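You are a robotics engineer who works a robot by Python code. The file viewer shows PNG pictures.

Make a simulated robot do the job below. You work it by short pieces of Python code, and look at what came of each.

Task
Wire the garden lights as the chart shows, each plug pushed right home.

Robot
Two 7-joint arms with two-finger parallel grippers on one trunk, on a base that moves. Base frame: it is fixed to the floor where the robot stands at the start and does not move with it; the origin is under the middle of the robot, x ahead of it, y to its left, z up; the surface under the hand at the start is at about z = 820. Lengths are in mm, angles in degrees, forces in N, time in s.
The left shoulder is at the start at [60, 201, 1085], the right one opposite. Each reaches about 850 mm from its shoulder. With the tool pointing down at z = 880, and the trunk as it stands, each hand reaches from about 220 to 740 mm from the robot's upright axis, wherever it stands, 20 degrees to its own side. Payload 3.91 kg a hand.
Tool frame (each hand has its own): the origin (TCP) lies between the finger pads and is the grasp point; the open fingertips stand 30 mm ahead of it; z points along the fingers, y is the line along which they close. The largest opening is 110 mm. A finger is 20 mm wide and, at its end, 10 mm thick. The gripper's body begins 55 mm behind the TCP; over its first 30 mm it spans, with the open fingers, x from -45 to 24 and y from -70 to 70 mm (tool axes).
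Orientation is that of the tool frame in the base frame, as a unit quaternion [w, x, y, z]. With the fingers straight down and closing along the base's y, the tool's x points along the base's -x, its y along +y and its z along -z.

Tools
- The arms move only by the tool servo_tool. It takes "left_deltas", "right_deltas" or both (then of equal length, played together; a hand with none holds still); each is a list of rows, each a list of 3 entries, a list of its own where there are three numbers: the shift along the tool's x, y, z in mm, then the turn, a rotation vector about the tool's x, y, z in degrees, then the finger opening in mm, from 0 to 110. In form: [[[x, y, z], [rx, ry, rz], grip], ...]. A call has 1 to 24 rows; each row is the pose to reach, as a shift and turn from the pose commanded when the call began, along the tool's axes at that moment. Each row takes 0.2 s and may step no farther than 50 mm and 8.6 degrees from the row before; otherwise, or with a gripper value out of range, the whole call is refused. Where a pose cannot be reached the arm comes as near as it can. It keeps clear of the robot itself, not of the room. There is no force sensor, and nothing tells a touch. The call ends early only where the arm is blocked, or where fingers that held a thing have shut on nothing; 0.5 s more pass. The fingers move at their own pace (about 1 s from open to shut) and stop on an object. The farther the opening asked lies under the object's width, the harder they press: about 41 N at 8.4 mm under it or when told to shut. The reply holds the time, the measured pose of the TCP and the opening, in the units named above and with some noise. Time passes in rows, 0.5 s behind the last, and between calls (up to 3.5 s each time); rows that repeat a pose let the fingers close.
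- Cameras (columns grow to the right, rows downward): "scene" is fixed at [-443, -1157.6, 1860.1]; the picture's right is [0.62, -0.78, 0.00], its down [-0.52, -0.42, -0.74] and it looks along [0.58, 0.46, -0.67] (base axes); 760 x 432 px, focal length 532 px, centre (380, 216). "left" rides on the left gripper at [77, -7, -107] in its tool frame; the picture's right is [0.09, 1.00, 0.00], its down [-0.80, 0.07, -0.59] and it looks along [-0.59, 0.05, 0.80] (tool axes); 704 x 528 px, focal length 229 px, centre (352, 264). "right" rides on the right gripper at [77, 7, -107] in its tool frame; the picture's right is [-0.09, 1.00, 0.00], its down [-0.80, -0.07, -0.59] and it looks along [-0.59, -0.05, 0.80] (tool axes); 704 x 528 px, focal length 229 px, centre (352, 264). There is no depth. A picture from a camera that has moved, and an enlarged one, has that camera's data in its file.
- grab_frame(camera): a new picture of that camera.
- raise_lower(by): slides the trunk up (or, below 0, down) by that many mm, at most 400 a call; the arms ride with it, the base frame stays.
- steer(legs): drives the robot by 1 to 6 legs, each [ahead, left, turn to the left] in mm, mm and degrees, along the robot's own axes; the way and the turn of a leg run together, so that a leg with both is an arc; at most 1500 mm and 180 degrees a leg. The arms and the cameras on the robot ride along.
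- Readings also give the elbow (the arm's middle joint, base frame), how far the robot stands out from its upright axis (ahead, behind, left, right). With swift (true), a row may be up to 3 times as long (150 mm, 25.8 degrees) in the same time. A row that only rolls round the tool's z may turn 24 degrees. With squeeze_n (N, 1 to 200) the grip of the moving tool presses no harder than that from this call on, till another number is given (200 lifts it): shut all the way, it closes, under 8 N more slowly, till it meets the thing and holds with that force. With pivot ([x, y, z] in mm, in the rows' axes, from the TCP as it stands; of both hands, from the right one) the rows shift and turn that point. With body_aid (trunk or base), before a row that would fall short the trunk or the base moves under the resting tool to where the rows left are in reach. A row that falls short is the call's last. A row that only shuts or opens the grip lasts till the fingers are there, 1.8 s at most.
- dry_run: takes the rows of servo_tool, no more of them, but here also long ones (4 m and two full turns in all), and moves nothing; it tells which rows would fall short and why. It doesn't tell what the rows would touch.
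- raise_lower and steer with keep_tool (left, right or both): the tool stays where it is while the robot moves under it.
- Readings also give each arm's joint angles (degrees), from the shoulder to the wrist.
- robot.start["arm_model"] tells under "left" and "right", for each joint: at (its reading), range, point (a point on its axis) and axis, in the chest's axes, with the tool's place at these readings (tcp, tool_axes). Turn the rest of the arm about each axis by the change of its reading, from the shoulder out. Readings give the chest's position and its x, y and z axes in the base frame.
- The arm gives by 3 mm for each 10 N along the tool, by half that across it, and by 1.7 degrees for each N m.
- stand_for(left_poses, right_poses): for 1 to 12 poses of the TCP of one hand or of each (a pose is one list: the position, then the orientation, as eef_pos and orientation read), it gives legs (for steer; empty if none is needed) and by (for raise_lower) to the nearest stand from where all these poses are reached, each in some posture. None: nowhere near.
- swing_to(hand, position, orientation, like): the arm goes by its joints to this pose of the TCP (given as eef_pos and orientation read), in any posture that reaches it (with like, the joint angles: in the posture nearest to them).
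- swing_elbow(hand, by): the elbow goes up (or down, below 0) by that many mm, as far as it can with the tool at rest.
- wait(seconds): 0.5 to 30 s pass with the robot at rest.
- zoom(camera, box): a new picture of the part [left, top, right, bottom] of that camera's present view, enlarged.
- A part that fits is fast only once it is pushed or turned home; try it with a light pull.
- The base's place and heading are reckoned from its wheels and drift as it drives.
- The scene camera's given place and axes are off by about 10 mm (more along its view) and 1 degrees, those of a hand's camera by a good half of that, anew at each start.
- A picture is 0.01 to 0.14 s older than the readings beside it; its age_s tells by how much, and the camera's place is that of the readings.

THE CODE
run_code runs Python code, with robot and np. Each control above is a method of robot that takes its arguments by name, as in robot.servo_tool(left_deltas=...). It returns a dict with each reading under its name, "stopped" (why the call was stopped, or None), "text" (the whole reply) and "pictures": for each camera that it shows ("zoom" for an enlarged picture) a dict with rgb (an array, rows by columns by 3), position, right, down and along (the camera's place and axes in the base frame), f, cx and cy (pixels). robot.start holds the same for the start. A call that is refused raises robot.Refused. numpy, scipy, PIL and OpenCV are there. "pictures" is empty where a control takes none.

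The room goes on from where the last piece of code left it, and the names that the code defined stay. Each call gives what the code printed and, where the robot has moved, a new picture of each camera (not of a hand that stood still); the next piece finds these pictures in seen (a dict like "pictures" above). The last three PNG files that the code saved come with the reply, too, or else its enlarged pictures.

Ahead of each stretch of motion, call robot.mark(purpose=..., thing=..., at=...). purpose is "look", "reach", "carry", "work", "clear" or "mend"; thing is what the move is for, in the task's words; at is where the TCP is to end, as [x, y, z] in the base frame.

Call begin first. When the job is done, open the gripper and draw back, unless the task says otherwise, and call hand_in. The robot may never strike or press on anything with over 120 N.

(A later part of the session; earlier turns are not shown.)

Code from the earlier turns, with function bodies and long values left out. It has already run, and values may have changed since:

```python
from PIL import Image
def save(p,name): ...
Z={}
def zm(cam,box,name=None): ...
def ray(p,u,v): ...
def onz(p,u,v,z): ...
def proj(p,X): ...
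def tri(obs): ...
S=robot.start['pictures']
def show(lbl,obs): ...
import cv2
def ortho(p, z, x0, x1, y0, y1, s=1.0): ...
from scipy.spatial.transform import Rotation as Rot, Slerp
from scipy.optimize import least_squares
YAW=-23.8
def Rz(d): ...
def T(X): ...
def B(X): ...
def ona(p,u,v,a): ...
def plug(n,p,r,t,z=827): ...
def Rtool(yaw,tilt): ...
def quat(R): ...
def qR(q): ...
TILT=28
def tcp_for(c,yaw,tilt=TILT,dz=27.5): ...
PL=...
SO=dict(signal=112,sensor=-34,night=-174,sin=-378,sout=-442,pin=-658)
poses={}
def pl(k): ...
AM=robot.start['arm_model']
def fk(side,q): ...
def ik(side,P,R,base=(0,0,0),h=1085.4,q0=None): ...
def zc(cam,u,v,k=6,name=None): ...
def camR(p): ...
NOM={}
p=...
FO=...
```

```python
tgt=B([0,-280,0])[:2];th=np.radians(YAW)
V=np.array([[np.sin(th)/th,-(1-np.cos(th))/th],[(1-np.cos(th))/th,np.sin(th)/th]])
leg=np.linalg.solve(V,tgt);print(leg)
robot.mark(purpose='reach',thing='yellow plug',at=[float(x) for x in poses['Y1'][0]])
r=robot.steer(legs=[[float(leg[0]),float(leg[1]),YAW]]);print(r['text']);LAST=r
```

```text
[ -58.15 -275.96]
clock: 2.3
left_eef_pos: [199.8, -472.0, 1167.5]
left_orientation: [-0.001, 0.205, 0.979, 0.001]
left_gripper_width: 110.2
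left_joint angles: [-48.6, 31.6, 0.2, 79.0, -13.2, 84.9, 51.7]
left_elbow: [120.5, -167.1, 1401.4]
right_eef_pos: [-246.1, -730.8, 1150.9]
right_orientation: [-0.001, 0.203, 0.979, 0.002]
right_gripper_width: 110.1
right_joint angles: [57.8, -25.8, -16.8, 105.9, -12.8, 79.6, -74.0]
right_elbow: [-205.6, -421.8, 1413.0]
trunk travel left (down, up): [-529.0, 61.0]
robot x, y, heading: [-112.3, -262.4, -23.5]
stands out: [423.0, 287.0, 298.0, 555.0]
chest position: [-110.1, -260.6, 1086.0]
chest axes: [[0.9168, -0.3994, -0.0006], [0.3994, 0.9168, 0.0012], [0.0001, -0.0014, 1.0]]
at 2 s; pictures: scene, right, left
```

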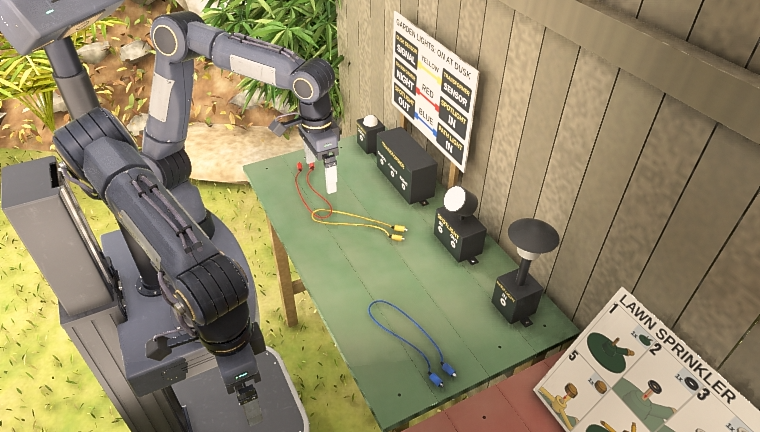

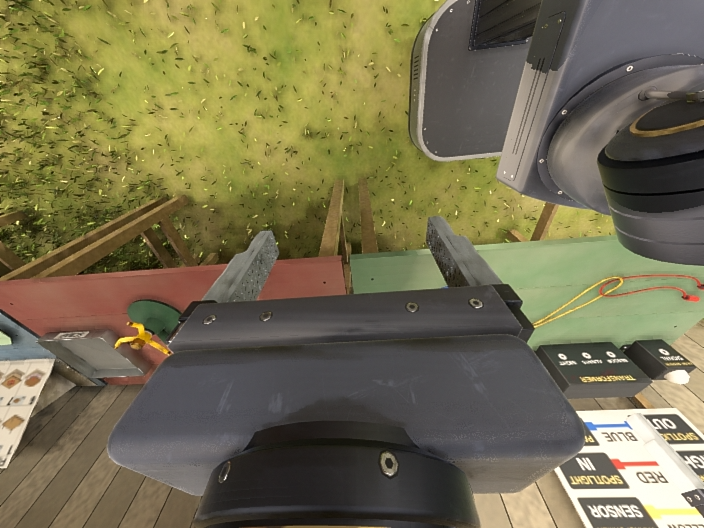

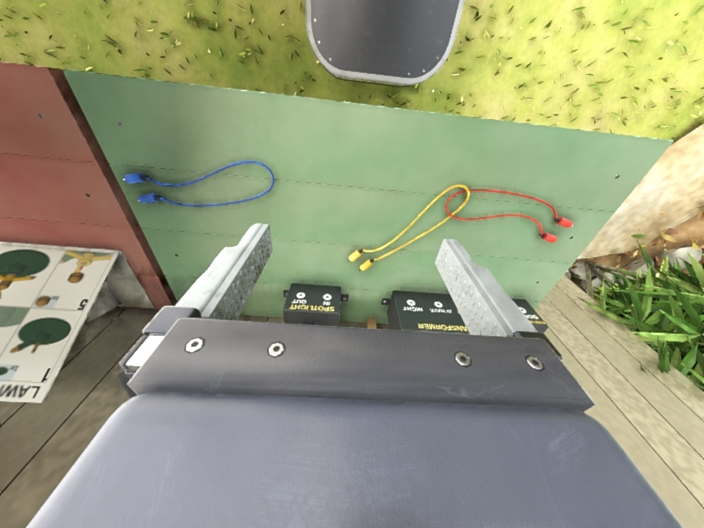

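```python
from scipy import ndimage as ndi
CAL=dict(left=np.array([0.69,-2.9,8.32,0.21,0.03,-0.09]),right=np.array([5.12,1.65,-9.13,-0.17,-0.05,0.29]),scene=np.zeros(6))
LM={k:B([696,b,862]) for k,b in dict(SO,always=-104).items()}
SOCK=list(LM)
for n,(u,v) in dict(w1=(120,124),w2=(87,195),w3=(617,177)).items(): print(n,onz(seen['left'],u,v,818))
LM.update(w1=np.array([40,-823,818.]),w2=np.array([278,-931,818.]),w3=np.array([398,-985,818.]),w4=np.array([528,-60,818.]),w5=np.array([645,-115,818.]),w6=onz(S['left'],386,172,818))
STOPS=[];OBS=[]
RV=lambda v:Rot.from_rotvec(np.radians(v)).as_matrix()
def new_stop(side,r=None):
    r=r or LAST
    p=robot.grab_frame(camera=side)['pictures'][side]
    Rt=camR(p)@NOM[side][1].T; Pt=np.array(p['position'])-Rt@NOM[side][0]
    print('stop',len(STOPS),side,'cam-derived',Pt,'read',r[side+'_eef_pos'],'dR',np.degrees(Rot.from_matrix(Rt@qR(r[side+'_orientation']).T).as_rotvec()))
    STOPS.append(dict(side=side,P=Pt,R=Rt,d=np.zeros(6),full=p,Pr=np.array(r[side+'_eef_pos']),Rr=qR(r[side+'_orientation']),w=r[side+'_gripper_width']));return len(STOPS)-1
def toolpose(i,d=None):
    s=STOPS[i];d=s['d'] if d is None else d
    return s['P']+d[:3],RV(d[3:])@s['R']
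def campose(i,cal=None,d=None):
    cal=cal or CAL
    if i=='scene':
        x=cal['scene'];return S['scene']['position']+x[:3],RV(x[3:])@camR(S['scene'])
    s=STOPS[i]['side'];x=cal[s];P,R=toolpose(i,d)
    return P+R@(NOM[s][0]+x[:3]),R@RV(x[3:])@NOM[s][1]
def fix(p,i):
    c,R=campose(i);q=dict(p);q.update(position=c,right=R[:,0],down=R[:,1],along=R[:,2]);return q
def fullp(i): return fix(S['scene'] if i=='scene' else STOPS[i]['full'],i)
def zat(i,X,k=6,name=None):
    cam='scene' if i=='scene' else STOPS[i]['side']
    u,v=proj(fullp(i),X);p=zc(cam,u,v,k,name);p['stop']=i;return fix(p,i)
def det(p,name):
    X=LM[name];uv=proj(p,X);sc=p['f']/((X-p['position'])@p['along']);im=p['rgb'].astype(float)
    if name in SOCK:
        g=im.min(2);m=(g>165)
        lab,n=ndi.label(m);best=None
        for j,sl_ in enumerate(ndi.find_objects(lab)):
            mm=lab==j+1
            if mm.sum()<30: continue
            fl=ndi.binary_fill_holes(mm)
            if fl.sum()-mm.sum()<2: continue
            c=max(cv2.findContours(fl.astype(np.uint8),cv2.RETR_EXTERNAL,cv2.CHAIN_APPROX_NONE)[0],key=len)[:,0]+.5
            Q=np.array([ona(p,u,v,T(X)[0]) for u,v in c]);A=np.c_[2*Q[:,1:],np.ones(len(Q))]
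            s=np.linalg.lstsq(A,(Q[:,1:]**2).sum(1),rcond=None)[0];rad=np.sqrt(s[2]+s[0]**2+s[1]**2)
            e=np.std(np.linalg.norm(Q[:,1:]-s[:2],axis=1));C=B([T(X)[0],s[0],s[1]]);dd=np.linalg.norm(C-X)
            if 8<rad<14 and e<.5 and dd<32 and (best is None or dd<best[0]): best=(dd,proj(p,C),rad,e)
        return best
    else:
        im=cv2.GaussianBlur(im,(0,0),1.0)
        g=(im[...,1]-(im[...,0]+im[...,2])/2)
        r=int(25*sc);u0,v0=int(uv[0]),int(uv[1])
        bg=np.median(g[max(v0-r,0):v0+r,max(u0-r,0):u0+r]);m=ndi.binary_fill_holes(g<bg*.5)
        lab,n=ndi.label(m);best=None
        for j in range(n):
            mm=lab==j+1
            if mm.sum()<20 or mm.sum()>200*sc*sc: continue
            c=max(cv2.findContours(mm.astype(np.uint8),cv2.RETR_EXTERNAL,cv2.CHAIN_APPROX_NONE)[0],key=len)[:,0]+.5
            Q=np.array([onz(p,u,v,X[2]) for u,v in c]);A=np.c_[2*Q[:,:2],np.ones(len(Q))]
            s=np.linalg.lstsq(A,(Q[:,:2]**2).sum(1),rcond=None)[0];rad=np.sqrt(s[2]+s[0]**2+s[1]**2)
            e=np.std(np.linalg.norm(Q[:,:2]-s[:2],axis=1));C=np.array([s[0],s[1],X[2]]);dd=np.linalg.norm(C-X)
            if 2<rad<6 and e<.8 and dd<35 and (best is None or dd<best[0]): best=(dd,proj(p,C),rad,e)
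        return best
def observe(i,names=None,sheet=None):
    F=fullp(i);H,W=F['rgb'].shape[:2];tiles=[]
    for n in names or LM:
        if (LM[n]-F['position'])@F['along']<20: continue
        u,v=proj(F,LM[n])
        if not(5<u<W-5 and 5<v<(H-5 if i=='scene' or u<110 or u>560 else 345)): continue
        k=float(np.clip(np.linalg.norm(LM[n]-F['position'])/30,3,6))
        p=zat(i,LM[n],k);b=det(p,n)
        if b:
            OBS.append((i,n,(b[1]-[p['cx'],p['cy']])/p['f'],p['f']));print(i,n,'d %.1f r %.2f e %.2f'%(b[0],b[2],b[3]),end=' | ')
            im=p['rgb'].copy();cv2.drawMarker(im,tuple(int(x) for x in b[1]),(255,0,0),0,8,1)
            t=cv2.getRectSubPix(im,(120,120),tuple(float(x) for x in b[1]));cv2.putText(t,n,(2,12),0,.45,(255,0,255),1);tiles.append(t)
    print()
    if sheet and tiles: Image.fromarray(np.hstack(tiles)).save(sheet+'.png')
iL=new_stop('left');iR=new_stop('right')
observe('scene',sheet='a');observe(iL,sheet='b');observe(iR,sheet='c')
```

```text
w1 [  37.49 -832.86  818.  ]
w2 [  109.52 -1005.1    818.  ]
w3 [410.57   3.26 818.  ]
stop 0 left cam-derived [ 199.11 -470.79 1168.8 ] read [199.8, -472.0, 1167.5] dR [0.01 0.02 0.05]
stop 1 right cam-derived [-246.51 -728.63 1151.09] read [-246.1, -730.8, 1150.9] dR [-0.07 -0.14 -0.18]
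scene signal d 3.3 r 9.08 e 0.38 | scene sensor d 1.3 r 9.19 e 0.33 | scene night d 1.7 r 9.31 e 0.28 | scene sin d 3.7 r 9.41 e 0.22 | scene sout d 4.6 r 9.38 e 0.22 | scene pin d 7.5 r 9.31 e 0.19 | scene always d 0.6 r 9.15 e 0.35 | scene w1 d 0.9 r 3.53 e 0.13 | scene w2 d 1.8 r 3.35 e 0.11 | scene w3 d 1.2 r 3.26 e 0.13 | scene w5 d 2.6 r 2.50 e 0.26 | scene w6 d 6.5 r 2.93 e 0.26 | 
0 night d 1.1 r 9.58 e 0.16 | 0 sin d 5.8 r 9.47 e 0.17 | 0 sout d 6.3 r 9.48 e 0.16 | 0 always d 0.8 r 9.55 e 0.16 | 0 w1 d 8.3 r 3.50 e 0.09 | 0 w2 d 9.5 r 3.30 e 0.14 | 0 w4 d 6.7 r 3.03 e 0.19 | 0 w5 d 1.2 r 3.13 e 0.19 | 0 w6 d 10.7 r 3.35 e 0.15 | 
1 signal d 22.2 r 9.45 e 0.21 | 1 sensor d 16.2 r 9.56 e 0.18 | 1 always d 14.7 r 9.45 e 0.17 | 1 w1 d 1.3 r 3.34 e 0.13 |
at 2 s; pictures: a.png, b.png, c.png
```

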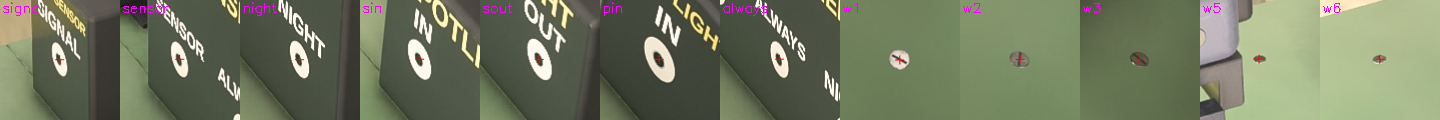

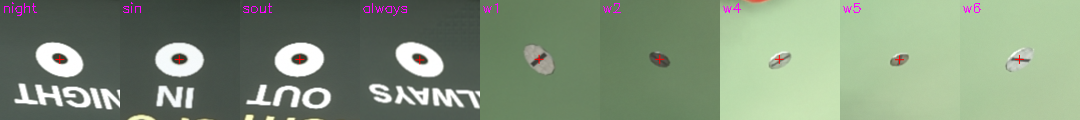

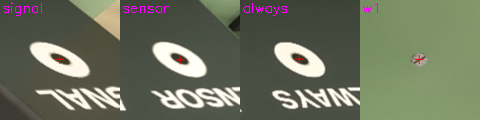

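```python
print(LAST['pictures'].keys())
for s in ['left','right']:
    for src in [LAST['pictures'],seen,{s:robot.grab_frame(camera=s)['pictures'][s]}]:
        if s in src:
            p=src[s];R=qR(LAST[s+'_orientation']);print(s,p['position'],R.T@(p['position']-np.array(LAST[s+'_eef_pos'])),p['along'].tolist())
    for r in [robot.start,LAST]:
        P,R,_=fk(s,r[s+'_joint angles']);C=np.array(r['chest axes']).T
        print(' fk',C@P+np.array(r['chest position']),r[s+'_eef_pos'])
```

```text
dict_keys([])
left [ 125.4 -446.4 1274.8] [  78.67   -6.23 -107.12] [0.5637, -0.186, -0.8048]
left [ 125.4 -446.4 1274.8] [  78.67   -6.23 -107.12] [0.5637, -0.186, -0.8048]
 fk [ 369.49  -68.21 1168.36] [370.6, -69.0, 1168.1]
 fk [ 200.86 -470.01 1169.5 ] [199.8, -472.0, 1167.5]
right [-313.9 -691.8 1257.3] [  78.01    9.2  -106.15] [0.5216, -0.2821, -0.8052]
right [-313.9 -691.8 1257.3] [  78.01    9.2  -106.15] [0.5216, -0.2821, -0.8052]
 fk [  65.92 -482.9  1152.53] [66.0, -484.9, 1151.3]
 fk [-243.26 -729.16 1153.1 ] [-246.1, -730.8, 1150.9]
at 2 s; pictures: none, as the robot has not moved
```

```python
for s,sg in [('left',1),('right',-1)]:
    al=np.array([-0.592,0.053*sg,0.804]);al/=np.linalg.norm(al);ri=np.cross([0,0,-1.],al);ri/=np.linalg.norm(ri)
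    NOM[s]=(np.array([77.3,-7.0*sg,-106.7]),np.stack([ri,np.cross(al,ri),al],1));print(NOM[s][1].round(4).tolist())
def setstop(s):
    p=s['full'];side=s['side'];Rt=camR(p)@NOM[side][1].T; Pt=np.array(p['position'])-Rt@NOM[side][0]
    s['Pc'],s['Rc']=Pt,Rt
    s['P']=(Pt+s['Pr'])/2;s['R']=Rot.from_matrix([Rt,s['Rr']]).mean().as_matrix()
for s in STOPS:setstop(s)
_ns=new_stop
def stop(side,r=None):
    i=_ns(side,r);setstop(STOPS[i]);STOPS[i]['cmd']=tuple(np.copy(a) for a in CMD[side]);return i
FOB={s:[(np.array(X,float),(np.array(uv)-[Z[n]['cx'],Z[n]['cy']])/Z[n]['f']) for n,X,uv in FO[s]] for s in FO}
G=dict(zt=818.,zs=863.,a=696.,yaw=0.)
def BA(pr=True):
    names=list(LM);ns=len(STOPS)
    x0=np.r_[CAL['left'],CAL['right'],CAL['scene'],np.concatenate([s['d'] for s in STOPS]),np.concatenate([LM[n] for n in names]),list(G.values())]
    def un(x):
        return dict(left=x[:6],right=x[6:12],scene=x[12:18]),x[18:18+6*ns].reshape(-1,6),dict(zip(names,x[18+6*ns:-4].reshape(-1,3))),x[-4:]
    def f(x):
        cal,ds,lm,g=un(x);cp={i:campose(i,cal,ds[i]) for i in range(ns)};cp['scene']=campose('scene',cal);o=[]
        for i,n,uv,ff in OBS:
            c,R=cp[i];d=R.T@(lm[n]-c);o.append((d[:2]/d[2]-uv)/np.hypot(0.5/ff,0.15/d[2]))
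        for s in FOB:
            c=NOM[s][0]+cal[s][:3];R=RV(cal[s][3:])@NOM[s][1]
            for X,uv in FOB[s]:
                d=R.T@(X-c);o.append((d[:2]/d[2]-uv)*d[2]/.4)
            o+=[cal[s][:3]/6,cal[s][3:]/.6]
        o+=[cal['scene'][:3]/15,cal['scene'][3:]/1.2,ds[:,:3].ravel()/.6,ds[:,3:].ravel()/.1]
        for n in names:
            if n in SOCK:
                t=T(lm[n]);o.append([(t[2]-g[1])/1.0,(t[0]-g[2]+np.radians(g[3])*(t[1]+280))/1.0])
            else:o.append([(lm[n][2]-g[0])/.5])
        return np.concatenate(o)
    r=least_squares(f,x0,loss='soft_l1',f_scale=2,x_scale='jac');cal,ds,lm,g=un(r.x)
    CAL.update({k:v.copy() for k,v in cal.items()});LM.update({k:v.copy() for k,v in lm.items()});G.update(zip(list(G),g))
    for s,d in zip(STOPS,ds):s['d']=d.copy()
    if pr:
        sd=np.sqrt(np.diag(np.linalg.inv(r.jac.T@r.jac)))
        print(CAL);print({k:round(float(v),2) for k,v in G.items()},'sd',sd[-4:]);print('stops d',ds[-3:])
        print({n:T(LM[n]).round(1).tolist() for n in names})
        e=np.linalg.norm(r.fun[:2*len(OBS)].reshape(-1,2),axis=1);print('rms',np.sqrt((e**2).mean()).round(2),[(OBS[j][:2],e[j].round(1)) for j in np.argsort(-e)[:4]])
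BA()
observe(iR,['night','w6','w4']);BA()
CMD={s['side']:(s['P'].copy(),s['R'].copy()) for s in STOPS}
```

```text
[[0.0892, -0.8009, -0.5921], [0.996, 0.0717, 0.053], [0.0, -0.5945, 0.8041]]
[[-0.0892, -0.8009, -0.5921], [0.996, -0.0717, -0.053], [0.0, -0.5945, 0.8041]]
{'left': array([ 0.38, -3.22,  8.93,  0.04,  0.2 , -0.13]), 'right': array([ 4.05,  4.36, -8.53,  0.52,  0.1 ,  0.65]), 'scene': array([-8.1 , -2.53,  7.26, -0.37, -0.2 ,  0.26])}
{'zt': 817.89, 'zs': 863.07, 'a': 693.29, 'yaw': -0.08} sd [1.52 1.53 1.91 0.18]
stops d [[-0.04  0.04  0.01  0.01  0.   -0.  ]
 [ 0.06 -0.03 -0.02 -0.02  0.01 -0.01]]
{'signal': [693.8, 115.3, 863.0], 'sensor': [693.6, -34.7, 863.2], 'night': [693.4, -175.1, 863.2], 'sin': [693.2, -383.2, 863.0], 'sout': [693.1, -447.3, 863.0], 'pin': [692.8, -665.6, 863.1], 'always': [693.5, -105.0, 863.2], 'w1': [368.7, -743.1, 817.9], 'w2': [633.9, -743.5, 817.9], 'w3': [766.6, -743.5, 817.9], 'w4': [502.1, 153.4, 817.9], 'w5': [635.1, 153.7, 817.9], 'w6': [369.8, 153.8, 817.9]}
rms 0.05 [((0, 'always'), np.float64(0.1)), (('scene', 'sout'), np.float64(0.1)), (('scene', 'sin'), np.float64(0.1)), ((0, 'sout'), np.float64(0.1))]
1 night d 0.1 r 9.42 e 0.16 | 
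{'left': array([ 0.39, -3.22,  8.93,  0.03,  0.2 , -0.13]), 'right': array([ 4.04,  4.35, -8.54,  0.52,  0.1 ,  0.65]), 'scene': array([-8.15, -2.53,  7.26, -0.37, -0.2 ,  0.26])}
{'zt': 817.87, 'zs': 863.06, 'a': 693.31, 'yaw': -0.08} sd [1.5  1.52 1.9  0.17]
stops d [[-0.05  0.04  0.01  0.01  0.   -0.  ]
 [ 0.06 -0.04 -0.02 -0.02  0.01 -0.01]]
{'signal': [693.9, 115.3, 863.0], 'sensor': [693.7, -34.7, 863.1], 'night': [693.4, -175.1, 863.2], 'sin': [693.2, -383.2, 863.0], 'sout': [693.1, -447.3, 862.9], 'pin': [692.8, -665.6, 863.0], 'always': [693.5, -105.0, 863.1], 'w1': [368.7, -743.1, 817.8], 'w2': [633.9, -743.5, 817.9], 'w3': [766.6, -743.5, 817.9], 'w4': [502.2, 153.4, 817.9], 'w5': [635.1, 153.7, 817.9], 'w6': [369.8, 153.9, 817.9]}
rms 0.05 [((0, 'always'), np.float64(0.1)), (('scene', 'sout'), np.float64(0.1)), (('scene', 'always'), np.float64(0.1)), (('scene', 'sin'), np.float64(0.1))]
at 2 s; pictures: 067_zoom.png
```

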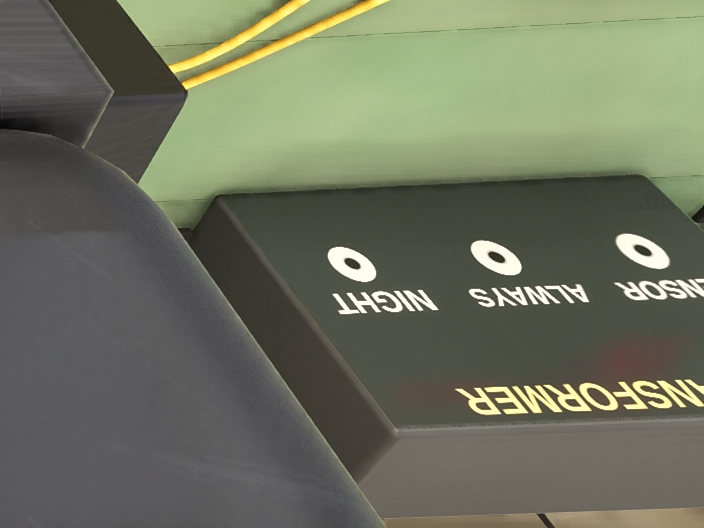

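```python
DIM=dict(r=8.,L=26.)
def axis(yaw,pit):
    y,p=np.radians([yaw,pit]);return np.array([np.cos(y)*np.cos(p),np.sin(y)*np.cos(p),np.sin(p)])
def projN(p,X):
    d=np.array(X)-p['position'];w=d@p['along'];return np.c_[p['cx']+p['f']*(d@p['right'])/w,p['cy']+p['f']*(d@p['down'])/w]
def ppts(x,s,ang,r):
    a=axis(x[3],x[4]);e1=np.cross([0,0,1.],a);e1/=np.linalg.norm(e1);e2=np.cross(a,e1)
    return x[:3]+np.outer(s,a)+np.outer(r*np.cos(ang),e1)+np.outer(r*np.sin(ang),e2)
def score(im,col):
    im=cv2.GaussianBlur(im.astype(np.float32),(0,0),.8);R,G_,B_=im[...,0],im[...,1],im[...,2]
    if col=='Y': return np.clip((np.minimum(R-B_-25,(R-G_+8)*4))/40,0,1)
    if col=='R': return np.clip((R-G_-15)/60,0,1)
    return np.clip((B_-np.maximum(G_,R)-5)/45,0,1)
def sil(p,x,r,L):
    ang=np.linspace(0,2*np.pi,72,endpoint=False);A=np.r_[ang,ang];s=np.r_[-np.ones(72),np.ones(72)]/2
    uv=projN(p,ppts(x,s*L,A,r));h=cv2.convexHull(uv.astype(np.float32),returnPoints=False)[:,0];out=[];c=uv.mean(0)
    for a,b in zip(h,np.roll(h,-1)):
        t=uv[b]-uv[a];n=np.array([t[1],-t[0]])/(np.linalg.norm(t)+1e-9);n*=np.sign(n@(uv[a]-c))
        da=(A[b]-A[a]+np.pi)%(2*np.pi)-np.pi
        for w in ([.5] if s[a]==s[b] else np.linspace(.03,.97,30)): out.append((s[a]*(1-w)+s[b]*w,A[a]+da*w,n[0],n[1]))
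    return np.array(out)
def fitplug(x,pics,col,free=False,name=None,prior=(5,5,5,8,8),rng=(5,3,2,1,.7,.7),extra=None):
    x=np.r_[x,DIM['r'],DIM['L']];xp=x.copy();SC=[score(p['rgb'],col) for p in pics]
    pr=np.r_[prior,[2,2] if free else [.001,.001]]
    for R_ in rng:
        M=[]
        for p,sc in zip(pics,SC):
            s=sil(p,x[:5],x[5],x[6]);uv=projN(p,ppts(x,s[:,0]*x[6],s[:,1],x[5]));k=p['f']/((x[:3]-p['position'])@p['along'])
            W=max(R_*k,3);t=np.arange(-W,W,.5);Q=uv[:,None]+t[None,:,None]*s[:,None,2:]
            v=ndi.map_coordinates(sc,[Q[...,1]-.5,Q[...,0]-.5],order=1,mode='nearest');keep=[];tg=[]
            for j in range(len(s)):
                ii=np.where((v[j,:-1]>=.5)&(v[j,1:]<.5))[0]
                if len(ii):
                    i=ii[np.argmin(abs(t[ii]))];tt=t[i]+.5*(v[j,i]-.5)/(v[j,i]-v[j,i+1]);keep.append(j);tg.append(uv[j]+tt*s[j,2:])
            if keep:M.append((p,s[keep],np.array(tg),k))
        def f(y): return np.concatenate([((projN(p,ppts(y,s[:,0]*y[6],s[:,1],y[5]))-tg)*s[:,2:]).sum(1) for p,s,tg,k in M]+[(y-xp)/pr*3])
        r=least_squares(f,x,loss='cauchy',f_scale=max(1,R_),x_scale=np.minimum(pr,1));x=r.x
        if not free:x[5:]=xp[5:]
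    if name:
        tl=[]
        for p in pics:
            k=p['f']/((x[:3]-p['position'])@p['along']);c=proj(p,x[:3]);z=7/k
            A=np.array([[z,0,250-z*(c[0]-.5)-.5],[0,z,250-z*(c[1]-.5)-.5]]);im=cv2.warpAffine(p['rgb'],A,(500,500),flags=cv2.INTER_CUBIC)
            ang=np.linspace(0,2*np.pi,36)
            for s_,r_ in [(-x[6]/2,x[5]),(x[6]/2,x[5]),(x[6]/2+10,.3),(-x[6]/2-10,3)]:
                for u in (projN(p,ppts(x,np.full(36,s_),ang,r_))-c)*z+250: cv2.circle(im,(int(u[0]),int(u[1])),1,(255,0,255),-1)
            if extra is not None:
                for u in (projN(p,extra)-c)*z+250: cv2.circle(im,(int(u[0]),int(u[1])),1,(0,255,255),-1)
            tl.append(im)
        Image.fromarray(np.hstack(tl)).save(name+'.png')
    print(name,x,'n',[len(m[1]) for m in M],'med',np.median(abs(r.fun)).round(2))
    return x[:5]
PX={}
for k in ['B2','R2','Y2','B1','R1','Y1']:
    c=np.array(PL[k][0],float);c[2]=826
    if k[0]=='B': c=onz(fullp('scene'),*proj(S['scene'],dict(B1=[151.9,-874.7,827],B2=[114,-866.7,827])[k]),826)
    if k[0]=='Y': c=onz(fullp('scene'),*proj(S['scene'],c),826)
    if k[0]=='R': c=onz(fullp(iL),*dict(R1=(551,238),R2=(566,223))[k],826)
    pics=[zat('scene',c),zat(iL,c)];Z['pics'+k]=pics
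    PX[k]=fitplug(np.r_[c,PL[k][1],0],pics,k[0],free=True,name='fit'+k)
```

```text
fitB2 [ 113.06 -871.39  825.58 -101.34    0.51    7.43   27.25] n [99, 117] med 0.28
fitR2 [468.71 -92.16 826.02  51.5    0.61   7.57  26.93] n [118, 120] med 0.19
fitY2 [ 409.1  -535.88  825.73  -66.66    3.49    8.21   28.  ] n [129, 120] med 0.5
fitB1 [ 151.29 -878.73  825.85 -102.04    3.53    7.35   26.72] n [105, 117] med 0.35
fitR1 [ 499.95 -115.59  824.95   51.22   -1.05    7.66   27.38] n [85, 119] med 0.18
fitY1 [ 443.63 -518.86  825.71  -65.78    2.69    8.08   27.81] n [132, 120] med 0.37
at 2 s; pictures: fitB1.png, fitR1.png, fitY1.png
```

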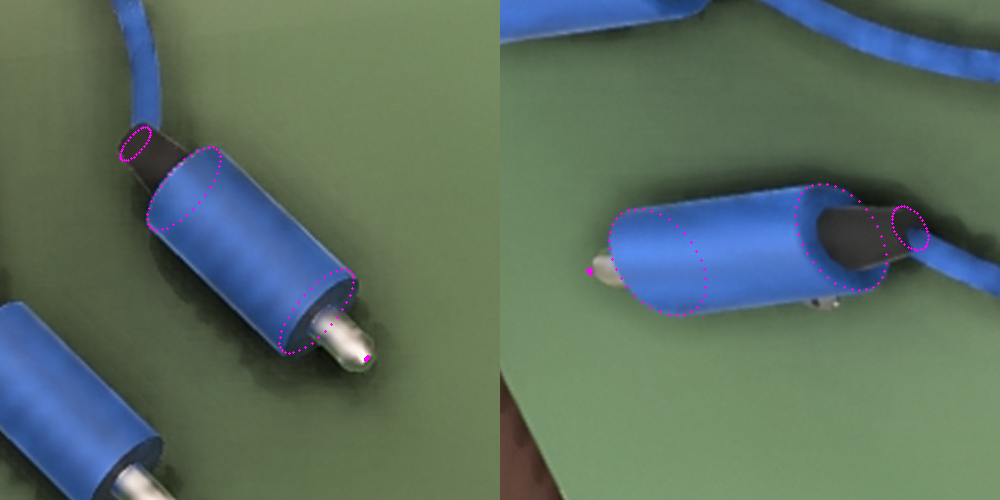

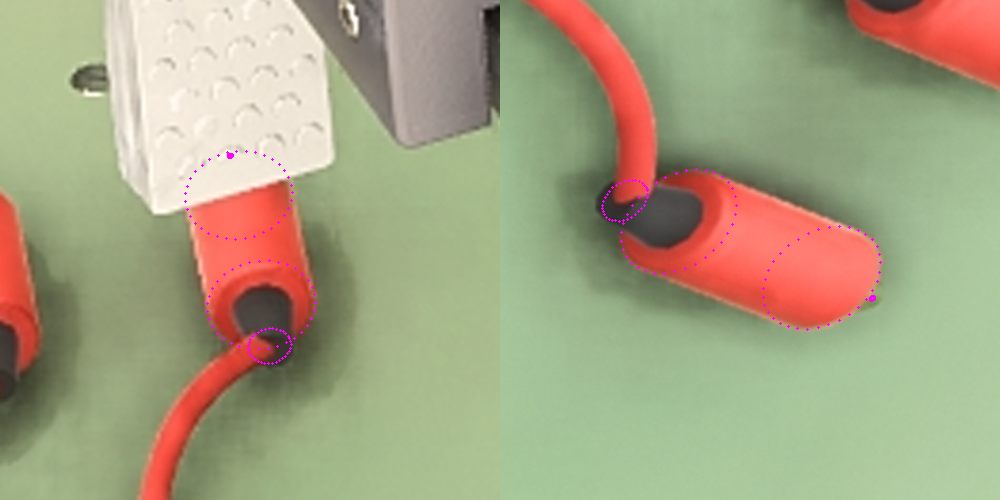

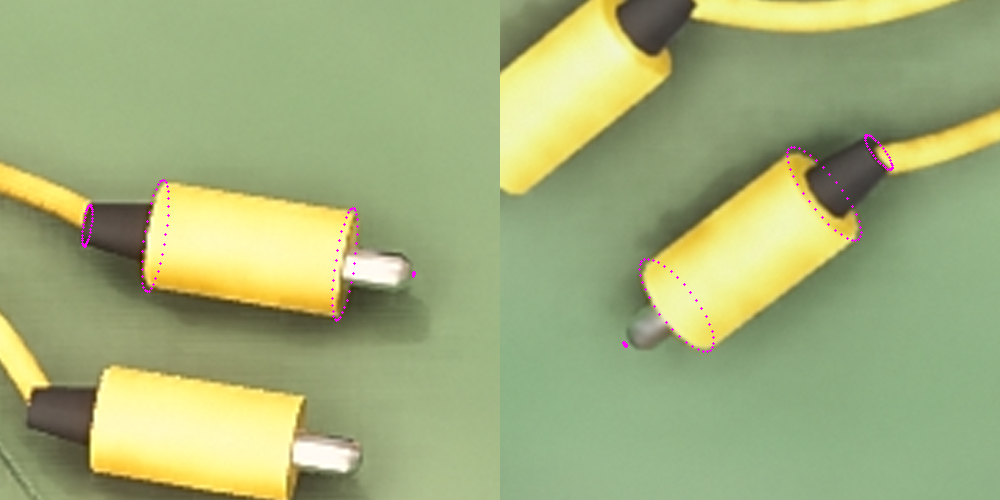

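```python
DIM.update(r=7.6,L=27.)
GRIP=dict(left=110.,right=110.)
def rows_for(side,path):
    P0,R0=CMD[side]
    return [[[float(v) for v in R0.T@(P-P0)],[float(v) for v in np.degrees(Rot.from_matrix(R0.T@R).as_rotvec())],float(g)] for P,R,g in path]
def run(side,path,dry=False,**kw):
    global LAST
    rows=rows_for(side,path)
    if dry:
        r=robot.dry_run(**{side+'_deltas':rows});print(r['text']);return r
    r=robot.servo_tool(**{side+'_deltas':rows},**kw);LAST=r
    CMD[side]=(np.array(path[-1][0],float),path[-1][1].copy());GRIP[side]=path[-1][2]
    if r['stopped']: print('STOPPED',r['text'])
    print('t',r['clock'],'T',T(r[side+'_eef_pos']),'err',T(np.array(r[side+'_eef_pos'])-CMD[side][0]),'rot err',T(np.degrees(Rot.from_matrix(qR(r[side+'_orientation'])@CMD[side][1].T).as_rotvec())),'w',r[side+'_gripper_width'],'q',r[side+'_joint angles'],'chest',r['chest position'])
    return r
def spline(side,wps,g=None,vmax=42,wmax=7.5,smooth=25,gspan=(0,.6),nmin=2):
    # wps: list of (P,R); corner-rounded polyline with an eased time law
    W=[CMD[side]]+list(wps);c=[0]
    for (P0,R0),(P1,R1) in zip(W,W[1:]):
        c.append(c[-1]+max(np.linalg.norm(P1-P0),np.degrees(Rot.from_matrix(R1@R0.T).magnitude())*vmax/wmax,1e-3))
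    N=600;s=np.linspace(0,c[-1],N);R0=W[0][1]
    V=np.array([np.r_[P,Rot.from_matrix(R@R0.T).as_rotvec()] for P,R in W]);D=np.stack([np.interp(s,c,V[:,k]) for k in range(6)],1)
    if len(W)>2:
        E=np.r_[2*D[0]-D[:0:-1],D,2*D[-1]-D[-2::-1]];D=ndi.gaussian_filter1d(E,smooth/c[-1]*N,axis=0)[N-1:2*N-1]
    n=max(nmin,int(np.ceil(c[-1]/vmax+min(2.2,c[-1]/15))));v=np.minimum(np.minimum(np.arange(n)+.7,n-np.arange(n)-.5)/2.5,1);u=np.cumsum(v)/v.sum()
    g0=GRIP[side];g=g0 if g is None else g;out=[]
    for t in u:
        d=np.array([np.interp(t*c[-1],s,D[:,k]) for k in range(6)])
        out.append((d[:3],Rot.from_rotvec(d[3:]).as_matrix()@R0,g if t>=gspan[0] else g0))
    return out
def grasp_pose(x,back=9.,clr=1.5,tilt=TILT):
    R=Rtool(x[3],tilt);K=x[:3]-back*axis(x[3],0);K[2]=G['zt']+clr
    return K-R@np.array([10,0,30.]),R
UP=np.array([0,0,1.])
def mark(p,t,P): robot.mark(purpose=p,thing=t,at=[float(v) for v in P])
P,R=grasp_pose(PX['Y1']);print(P)
path=spline('left',[(P+UP*90-axis(PX['Y1'][3],0)*25,R),(P+UP*32,R)],g=28);print(len(path))
r=run('left',path,dry=True)
```

```text
[ 437.79 -505.86  850.56]
12
every row is in reach
at 2 s; pictures: scene
```

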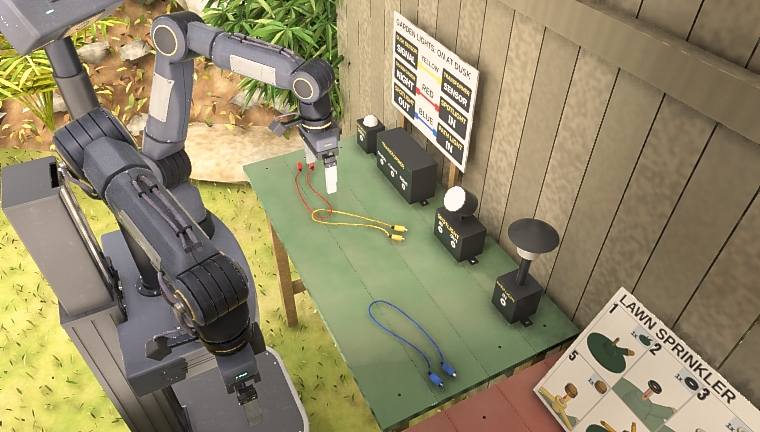

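```python
mark('reach','yellow plug',P)
r=run('left',path)
i=stop('left');observe(i,sheet='a');observe('scene',['w4']);BA()
pics=[zat('scene',PX['Y1'][:3]),zat(i,PX['Y1'][:3],4)]
PX['Y1']=fitplug(PX['Y1'],pics+[fix(Z['picsY1'][1],iL)],'Y',free=True,name='b')
Pt,Rt=toolpose(i);p=zat(i,Pt+Rt@[0,0,30],5,'lf28')
print(projN(p,[Pt+Rt@[x,y*r['left_gripper_width']/2,30] for y in(-1,1) for x in (10,-10)]))
```

```text
t 5.7 T [ 603.65 -285.26  885.4 ] err [-1.04  0.91  2.84] rot err [-0.05  0.28  0.11] w 28.0 q [-11.0, 59.1, 6.3, 81.8, -28.4, 21.9, -7.5] chest [-109.7, -260.0, 1085.3]
stop 2 left cam-derived [ 440.25 -503.39  884.16] read [437.2, -504.6, 885.4] dR [-0.11 -0.07 -0.1 ]
2 night d 1.6 r 9.50 e 0.05 | 2 w2 d 7.8 r 3.10 e 0.35 | 
scene w4 d 0.4 r 2.28 e 0.32 | 
{'left': array([ 0.54, -3.27,  8.89,  0.03,  0.16, -0.13]), 'right': array([ 4.26,  4.39, -8.36,  0.53,  0.01,  0.64]), 'scene': array([-8.39, -1.57,  6.9 , -0.41, -0.27,  0.27])}
{'zt': 818.97, 'zs': 864.32, 'a': 693.09, 'yaw': -0.05} sd [1.01 0.95 1.32 0.16]
stops d [[-0.09 -0.01  0.4  -0.01 -0.02  0.01]
 [ 0.22  0.06 -0.02 -0.02  0.01 -0.01]
 [-0.11 -0.05 -0.39  0.03 -0.   -0.01]]
{'signal': [693.5, 114.8, 864.2], 'sensor': [693.3, -35.1, 864.4], 'night': [693.1, -175.3, 864.5], 'sin': [693.0, -383.2, 864.2], 'sout': [693.0, -447.3, 864.2], 'pin': [692.7, -665.3, 864.3], 'always': [693.2, -105.3, 864.4], 'w1': [369.1, -742.9, 818.8], 'w2': [634.0, -743.2, 819.1], 'w3': [766.8, -743.0, 819.0], 'w4': [502.1, 152.8, 819.0], 'w5': [634.9, 153.2, 819.0], 'w6': [369.8, 153.0, 818.9]}
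rms 0.13 [(('scene', 'w4'), np.float64(0.4)), ((0, 'w4'), np.float64(0.2)), ((1, 'w1'), np.float64(0.2)), (('scene', 'w6'), np.float64(0.2))]
b [ 444.39 -519.29  826.28  -63.54   -1.02    7.73   27.28] n [97, 119, 120] med 0.62
[[248.83 187.3 ]
 [241.36 319.08]
 [470.47 205.46]
 [446.32 334.59]]
at 6 s; pictures: scene, left, a.png, b.png, lf28.png
```

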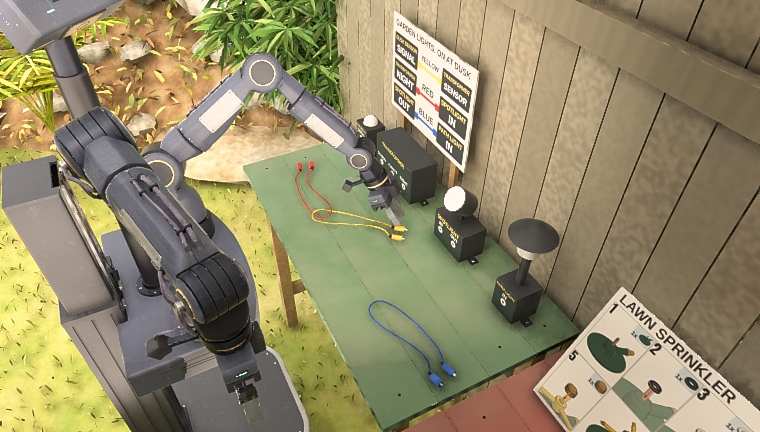

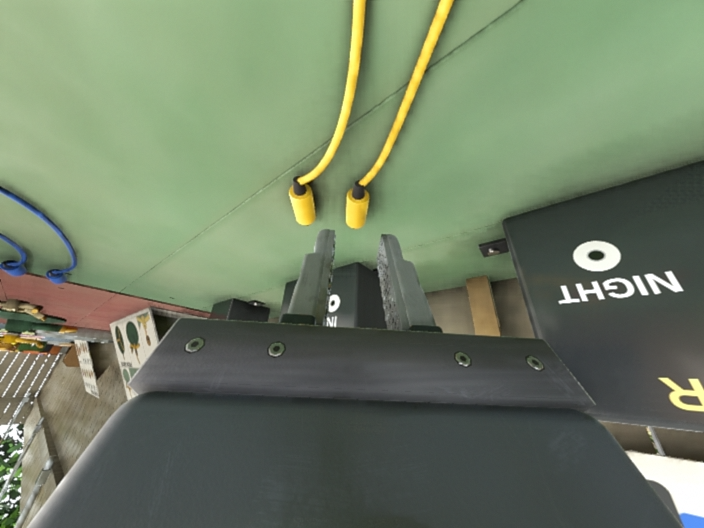

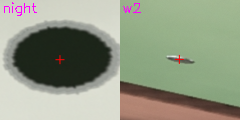

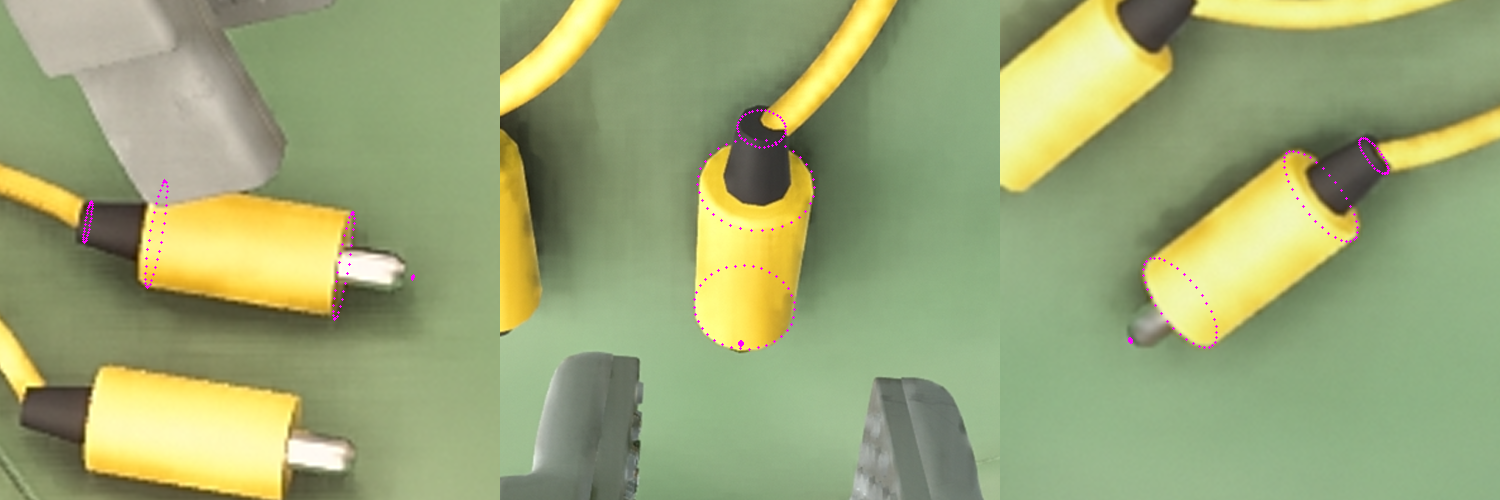

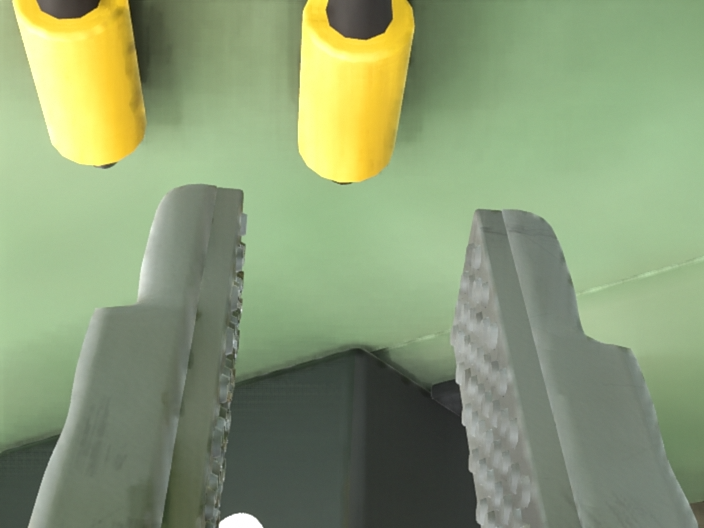

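```python
for s in FO: FO[s]=[(n,(np.sign(X[0])*9.8,X[1]+np.sign(X[1])*.7,30),uv) for n,X,uv in FO[s]]
FO['left']+=[('lf28',(9.8,-14.7,30),(243,190)),('lf28',(9.8,14.7,30),(476,209)),('lf28',(-9.8,14.7,30),(452,336))]
FOB={s:[(np.array(X,float),(np.array(uv)-[Z[n]['cx'],Z[n]['cy']])/Z[n]['f']) for n,X,uv in FO[s]] for s in FO}
OBS[:]=[o for o in OBS if o[:2] not in [('scene','w4'),(2,'w2')]]
def obsplug(k,p,lm=None,x=None):
    i=p['stop'];p=fix(p,i);lm=lm or k;x=PX[k] if x is None else x
    y=fitplug(x,[p],k[0],prior=(2,2,2,.3,.3));LM.setdefault(lm,x[:3].copy())
    OBS.append((i,lm,(proj(p,y[:3])-[p['cx'],p['cy']])/p['f'],p['f']))
def BA(pr=True):
    names=list(LM);ns=len(STOPS)
    x0=np.r_[CAL['left'],CAL['right'],CAL['scene'],np.concatenate([s['d'] for s in STOPS]),np.concatenate([LM[n] for n in names]),list(G.values())]
    def un(x):
        return dict(left=x[:6],right=x[6:12],scene=x[12:18]),x[18:18+6*ns].reshape(-1,6),dict(zip(names,x[18+6*ns:-4].reshape(-1,3))),x[-4:]
    def f(x):
        cal,ds,lm,g=un(x);cp={i:campose(i,cal,ds[i]) for i in range(ns)};cp['scene']=campose('scene',cal);o=[]
        for i,n,uv,ff in OBS:
            c,R=cp[i];d=R.T@(lm[n]-c);o.append((d[:2]/d[2]-uv)/np.hypot(0.35/ff,0.1/d[2]))
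        for s in FOB:
            c=NOM[s][0]+cal[s][:3];R=RV(cal[s][3:])@NOM[s][1]
            for X,uv in FOB[s]:
                d=R.T@(X-c);o.append((d[:2]/d[2]-uv)*d[2]/.3)
            o+=[cal[s][:3]/6,cal[s][3:]/.6]
            e=np.array([st['P']+d[:3]-st['cmd'][0] for st,d in zip(STOPS,ds) if st['side']==s and st.get('cmd')])
            if len(e):o.append((e-e.mean(0)).ravel()/.9)
        o+=[cal['scene'][:3]/15,cal['scene'][3:]/1.2,ds[:,:3].ravel()/.8,ds[:,3:].ravel()/.12]
        for n in names:
            if n in SOCK:
                t=T(lm[n]);o.append([(t[2]-g[1])/.3,(t[0]-g[2]+np.radians(g[3])*(t[1]+280))/.3])
            elif n[0]=='w':o.append([(lm[n][2]-g[0]-.2)/.3])
            else:o.append([(lm[n][2]-g[0]-7.5)/.3])
        return np.concatenate(o)
    r=least_squares(f,x0,loss='soft_l1',f_scale=2,x_scale='jac',max_nfev=15);cal,ds,lm,g=un(r.x)
    CAL.update({k:v.copy() for k,v in cal.items()});LM.update({k:v.copy() for k,v in lm.items()});G.update(zip(list(G),g))
    for s,d in zip(STOPS,ds):s['d']=d.copy()
    if pr:
        print(CAL);print({k:round(float(v),2) for k,v in G.items()},'last d',ds[-1])
        e=np.linalg.norm(r.fun[:2*len(OBS)].reshape(-1,2),axis=1);print('rms',np.sqrt((e**2).mean()).round(2),[(OBS[j][:2],float(e[j].round(1))) for j in np.argsort(-e)[:3]])
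for j in (0,1): STOPS[j]['cmd']=(STOPS[j]['P'].copy(),STOPS[j]['R'].copy())
DIM.update(r=7.6,L=27.2)
PX['Y1'][4]=0;PX['Y2'][3:]=[-64,0];PX['Y2'][2]=826.5
for k in ['Y1','Y2']:
    Z['pics'+k].append(zat(i,PX[k][:3],4))
    for p in Z['pics'+k]: obsplug(k,p)
BA()
for k in ['Y2','Y1']: PX[k]=fitplug(PX[k],[fix(p,p['stop']) for p in Z['pics'+k]],'Y',free=True,name=k)
print('actual-cmd',T(toolpose(i)[0]-CMD['left'][0]))
```

```text
None [ 442.21 -519.04  827.43  -63.56    0.02    7.6    27.2 ] n [114] med 0.67
None [ 434.66 -517.03  839.09  -63.55   -0.01    7.6    27.2 ] n [119] med 0.49
None [ 444.41 -519.2   826.44  -63.56   -0.      7.6    27.2 ] n [119] med 0.47
None [ 407.99 -535.57  826.54  -64.01    0.01    7.6    27.2 ] n [77] med 0.21
None [ 400.23 -533.23  840.44  -63.98   -0.      7.6    27.2 ] n [119] med 0.39
None [ 409.93 -536.55  826.08  -63.66    0.01    7.6    27.2 ] n [118] med 0.33
{'left': array([ 1.34, -3.25,  7.62,  0.07,  0.18, -0.1 ]), 'right': array([  4.99,   4.51, -10.35,   0.52,   0.12,   0.67]), 'scene': array([-9.51, -2.22, 10.83, -0.4 , -0.19,  0.22])}
{'zt': 819.19, 'zs': 864.18, 'a': 693.69, 'yaw': -0.1} last d [-0.49 -0.28 -0.55  0.01 -0.   -0.02]
rms 0.83 [(('scene', 'Y2'), 2.8), ((0, 'Y2'), 2.4), ((0, 'Y1'), 1.9)]
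Y2 [ 408.92 -535.71  826.68  -64.36   -2.24    7.56   28.72] n [106, 110, 118] med 0.56
Y1 [ 443.56 -518.68  826.81  -63.46   -2.67    7.65   28.45] n [128, 119, 119] med 0.66
actual-cmd [-0.23  1.62  1.68]
at 6 s; pictures: Y2.png, Y1.png
```

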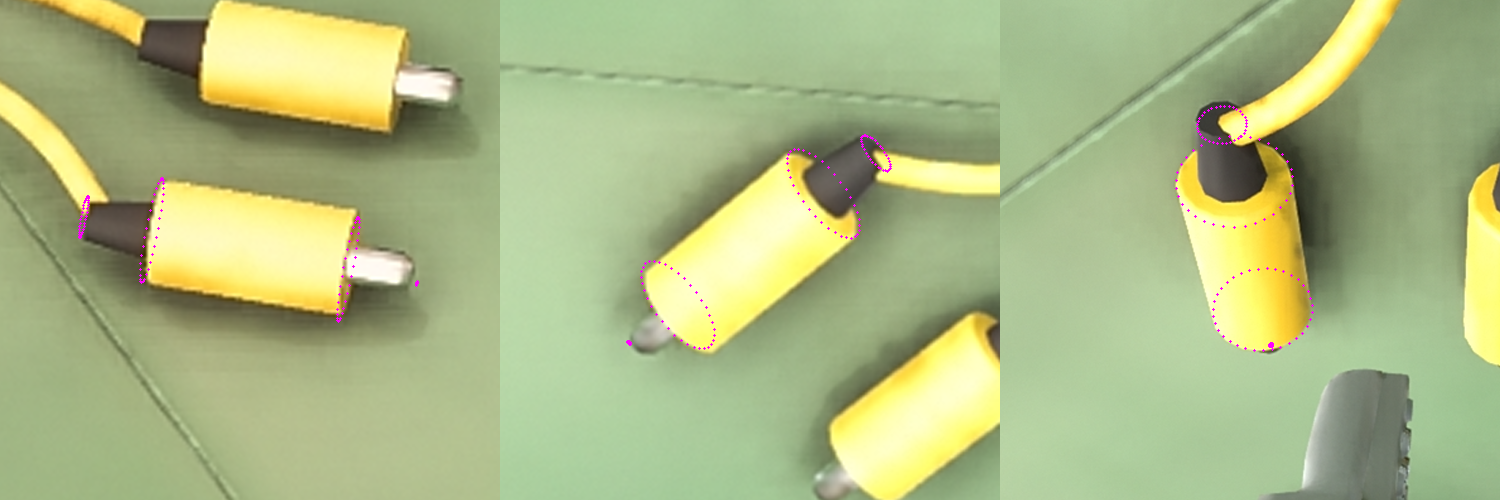

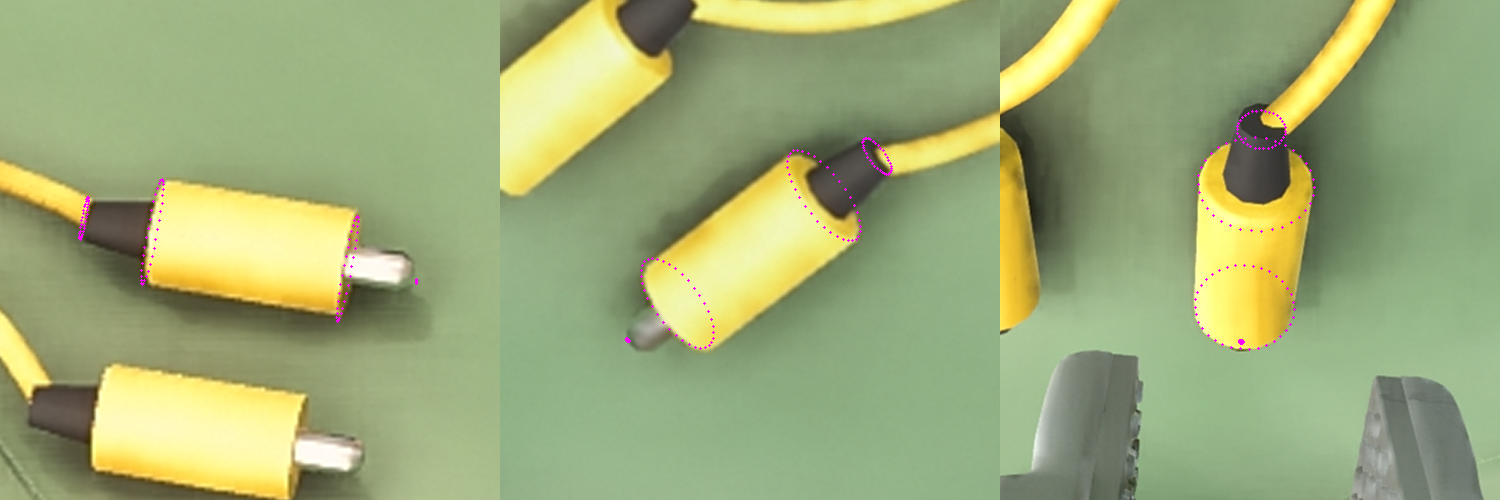

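```python
p0=Z['picsY2'][0]
p1=robot.zoom(camera='scene',box=[385,220,415,245])['pictures']['zoom']
Image.fromarray(np.vstack([Z['s_y']['rgb'],p1['rgb']])).save('a.png')
p=zat(i,PX['Y1'][:3],6,'b')
print(fitplug(PX['Y1'],[p],'Y',free=True,prior=(3,3,.01,5,.01),name=None))
p=zat(i,LM['night'],6,'c')
```

```text
None [ 443.53 -518.76  826.81  -63.72   -2.67    7.57   28.58] n [119] med 0.37
[ 443.53 -518.76  826.81  -63.72   -2.67]
at 6 s; pictures: a.png, b.png, c.png
```

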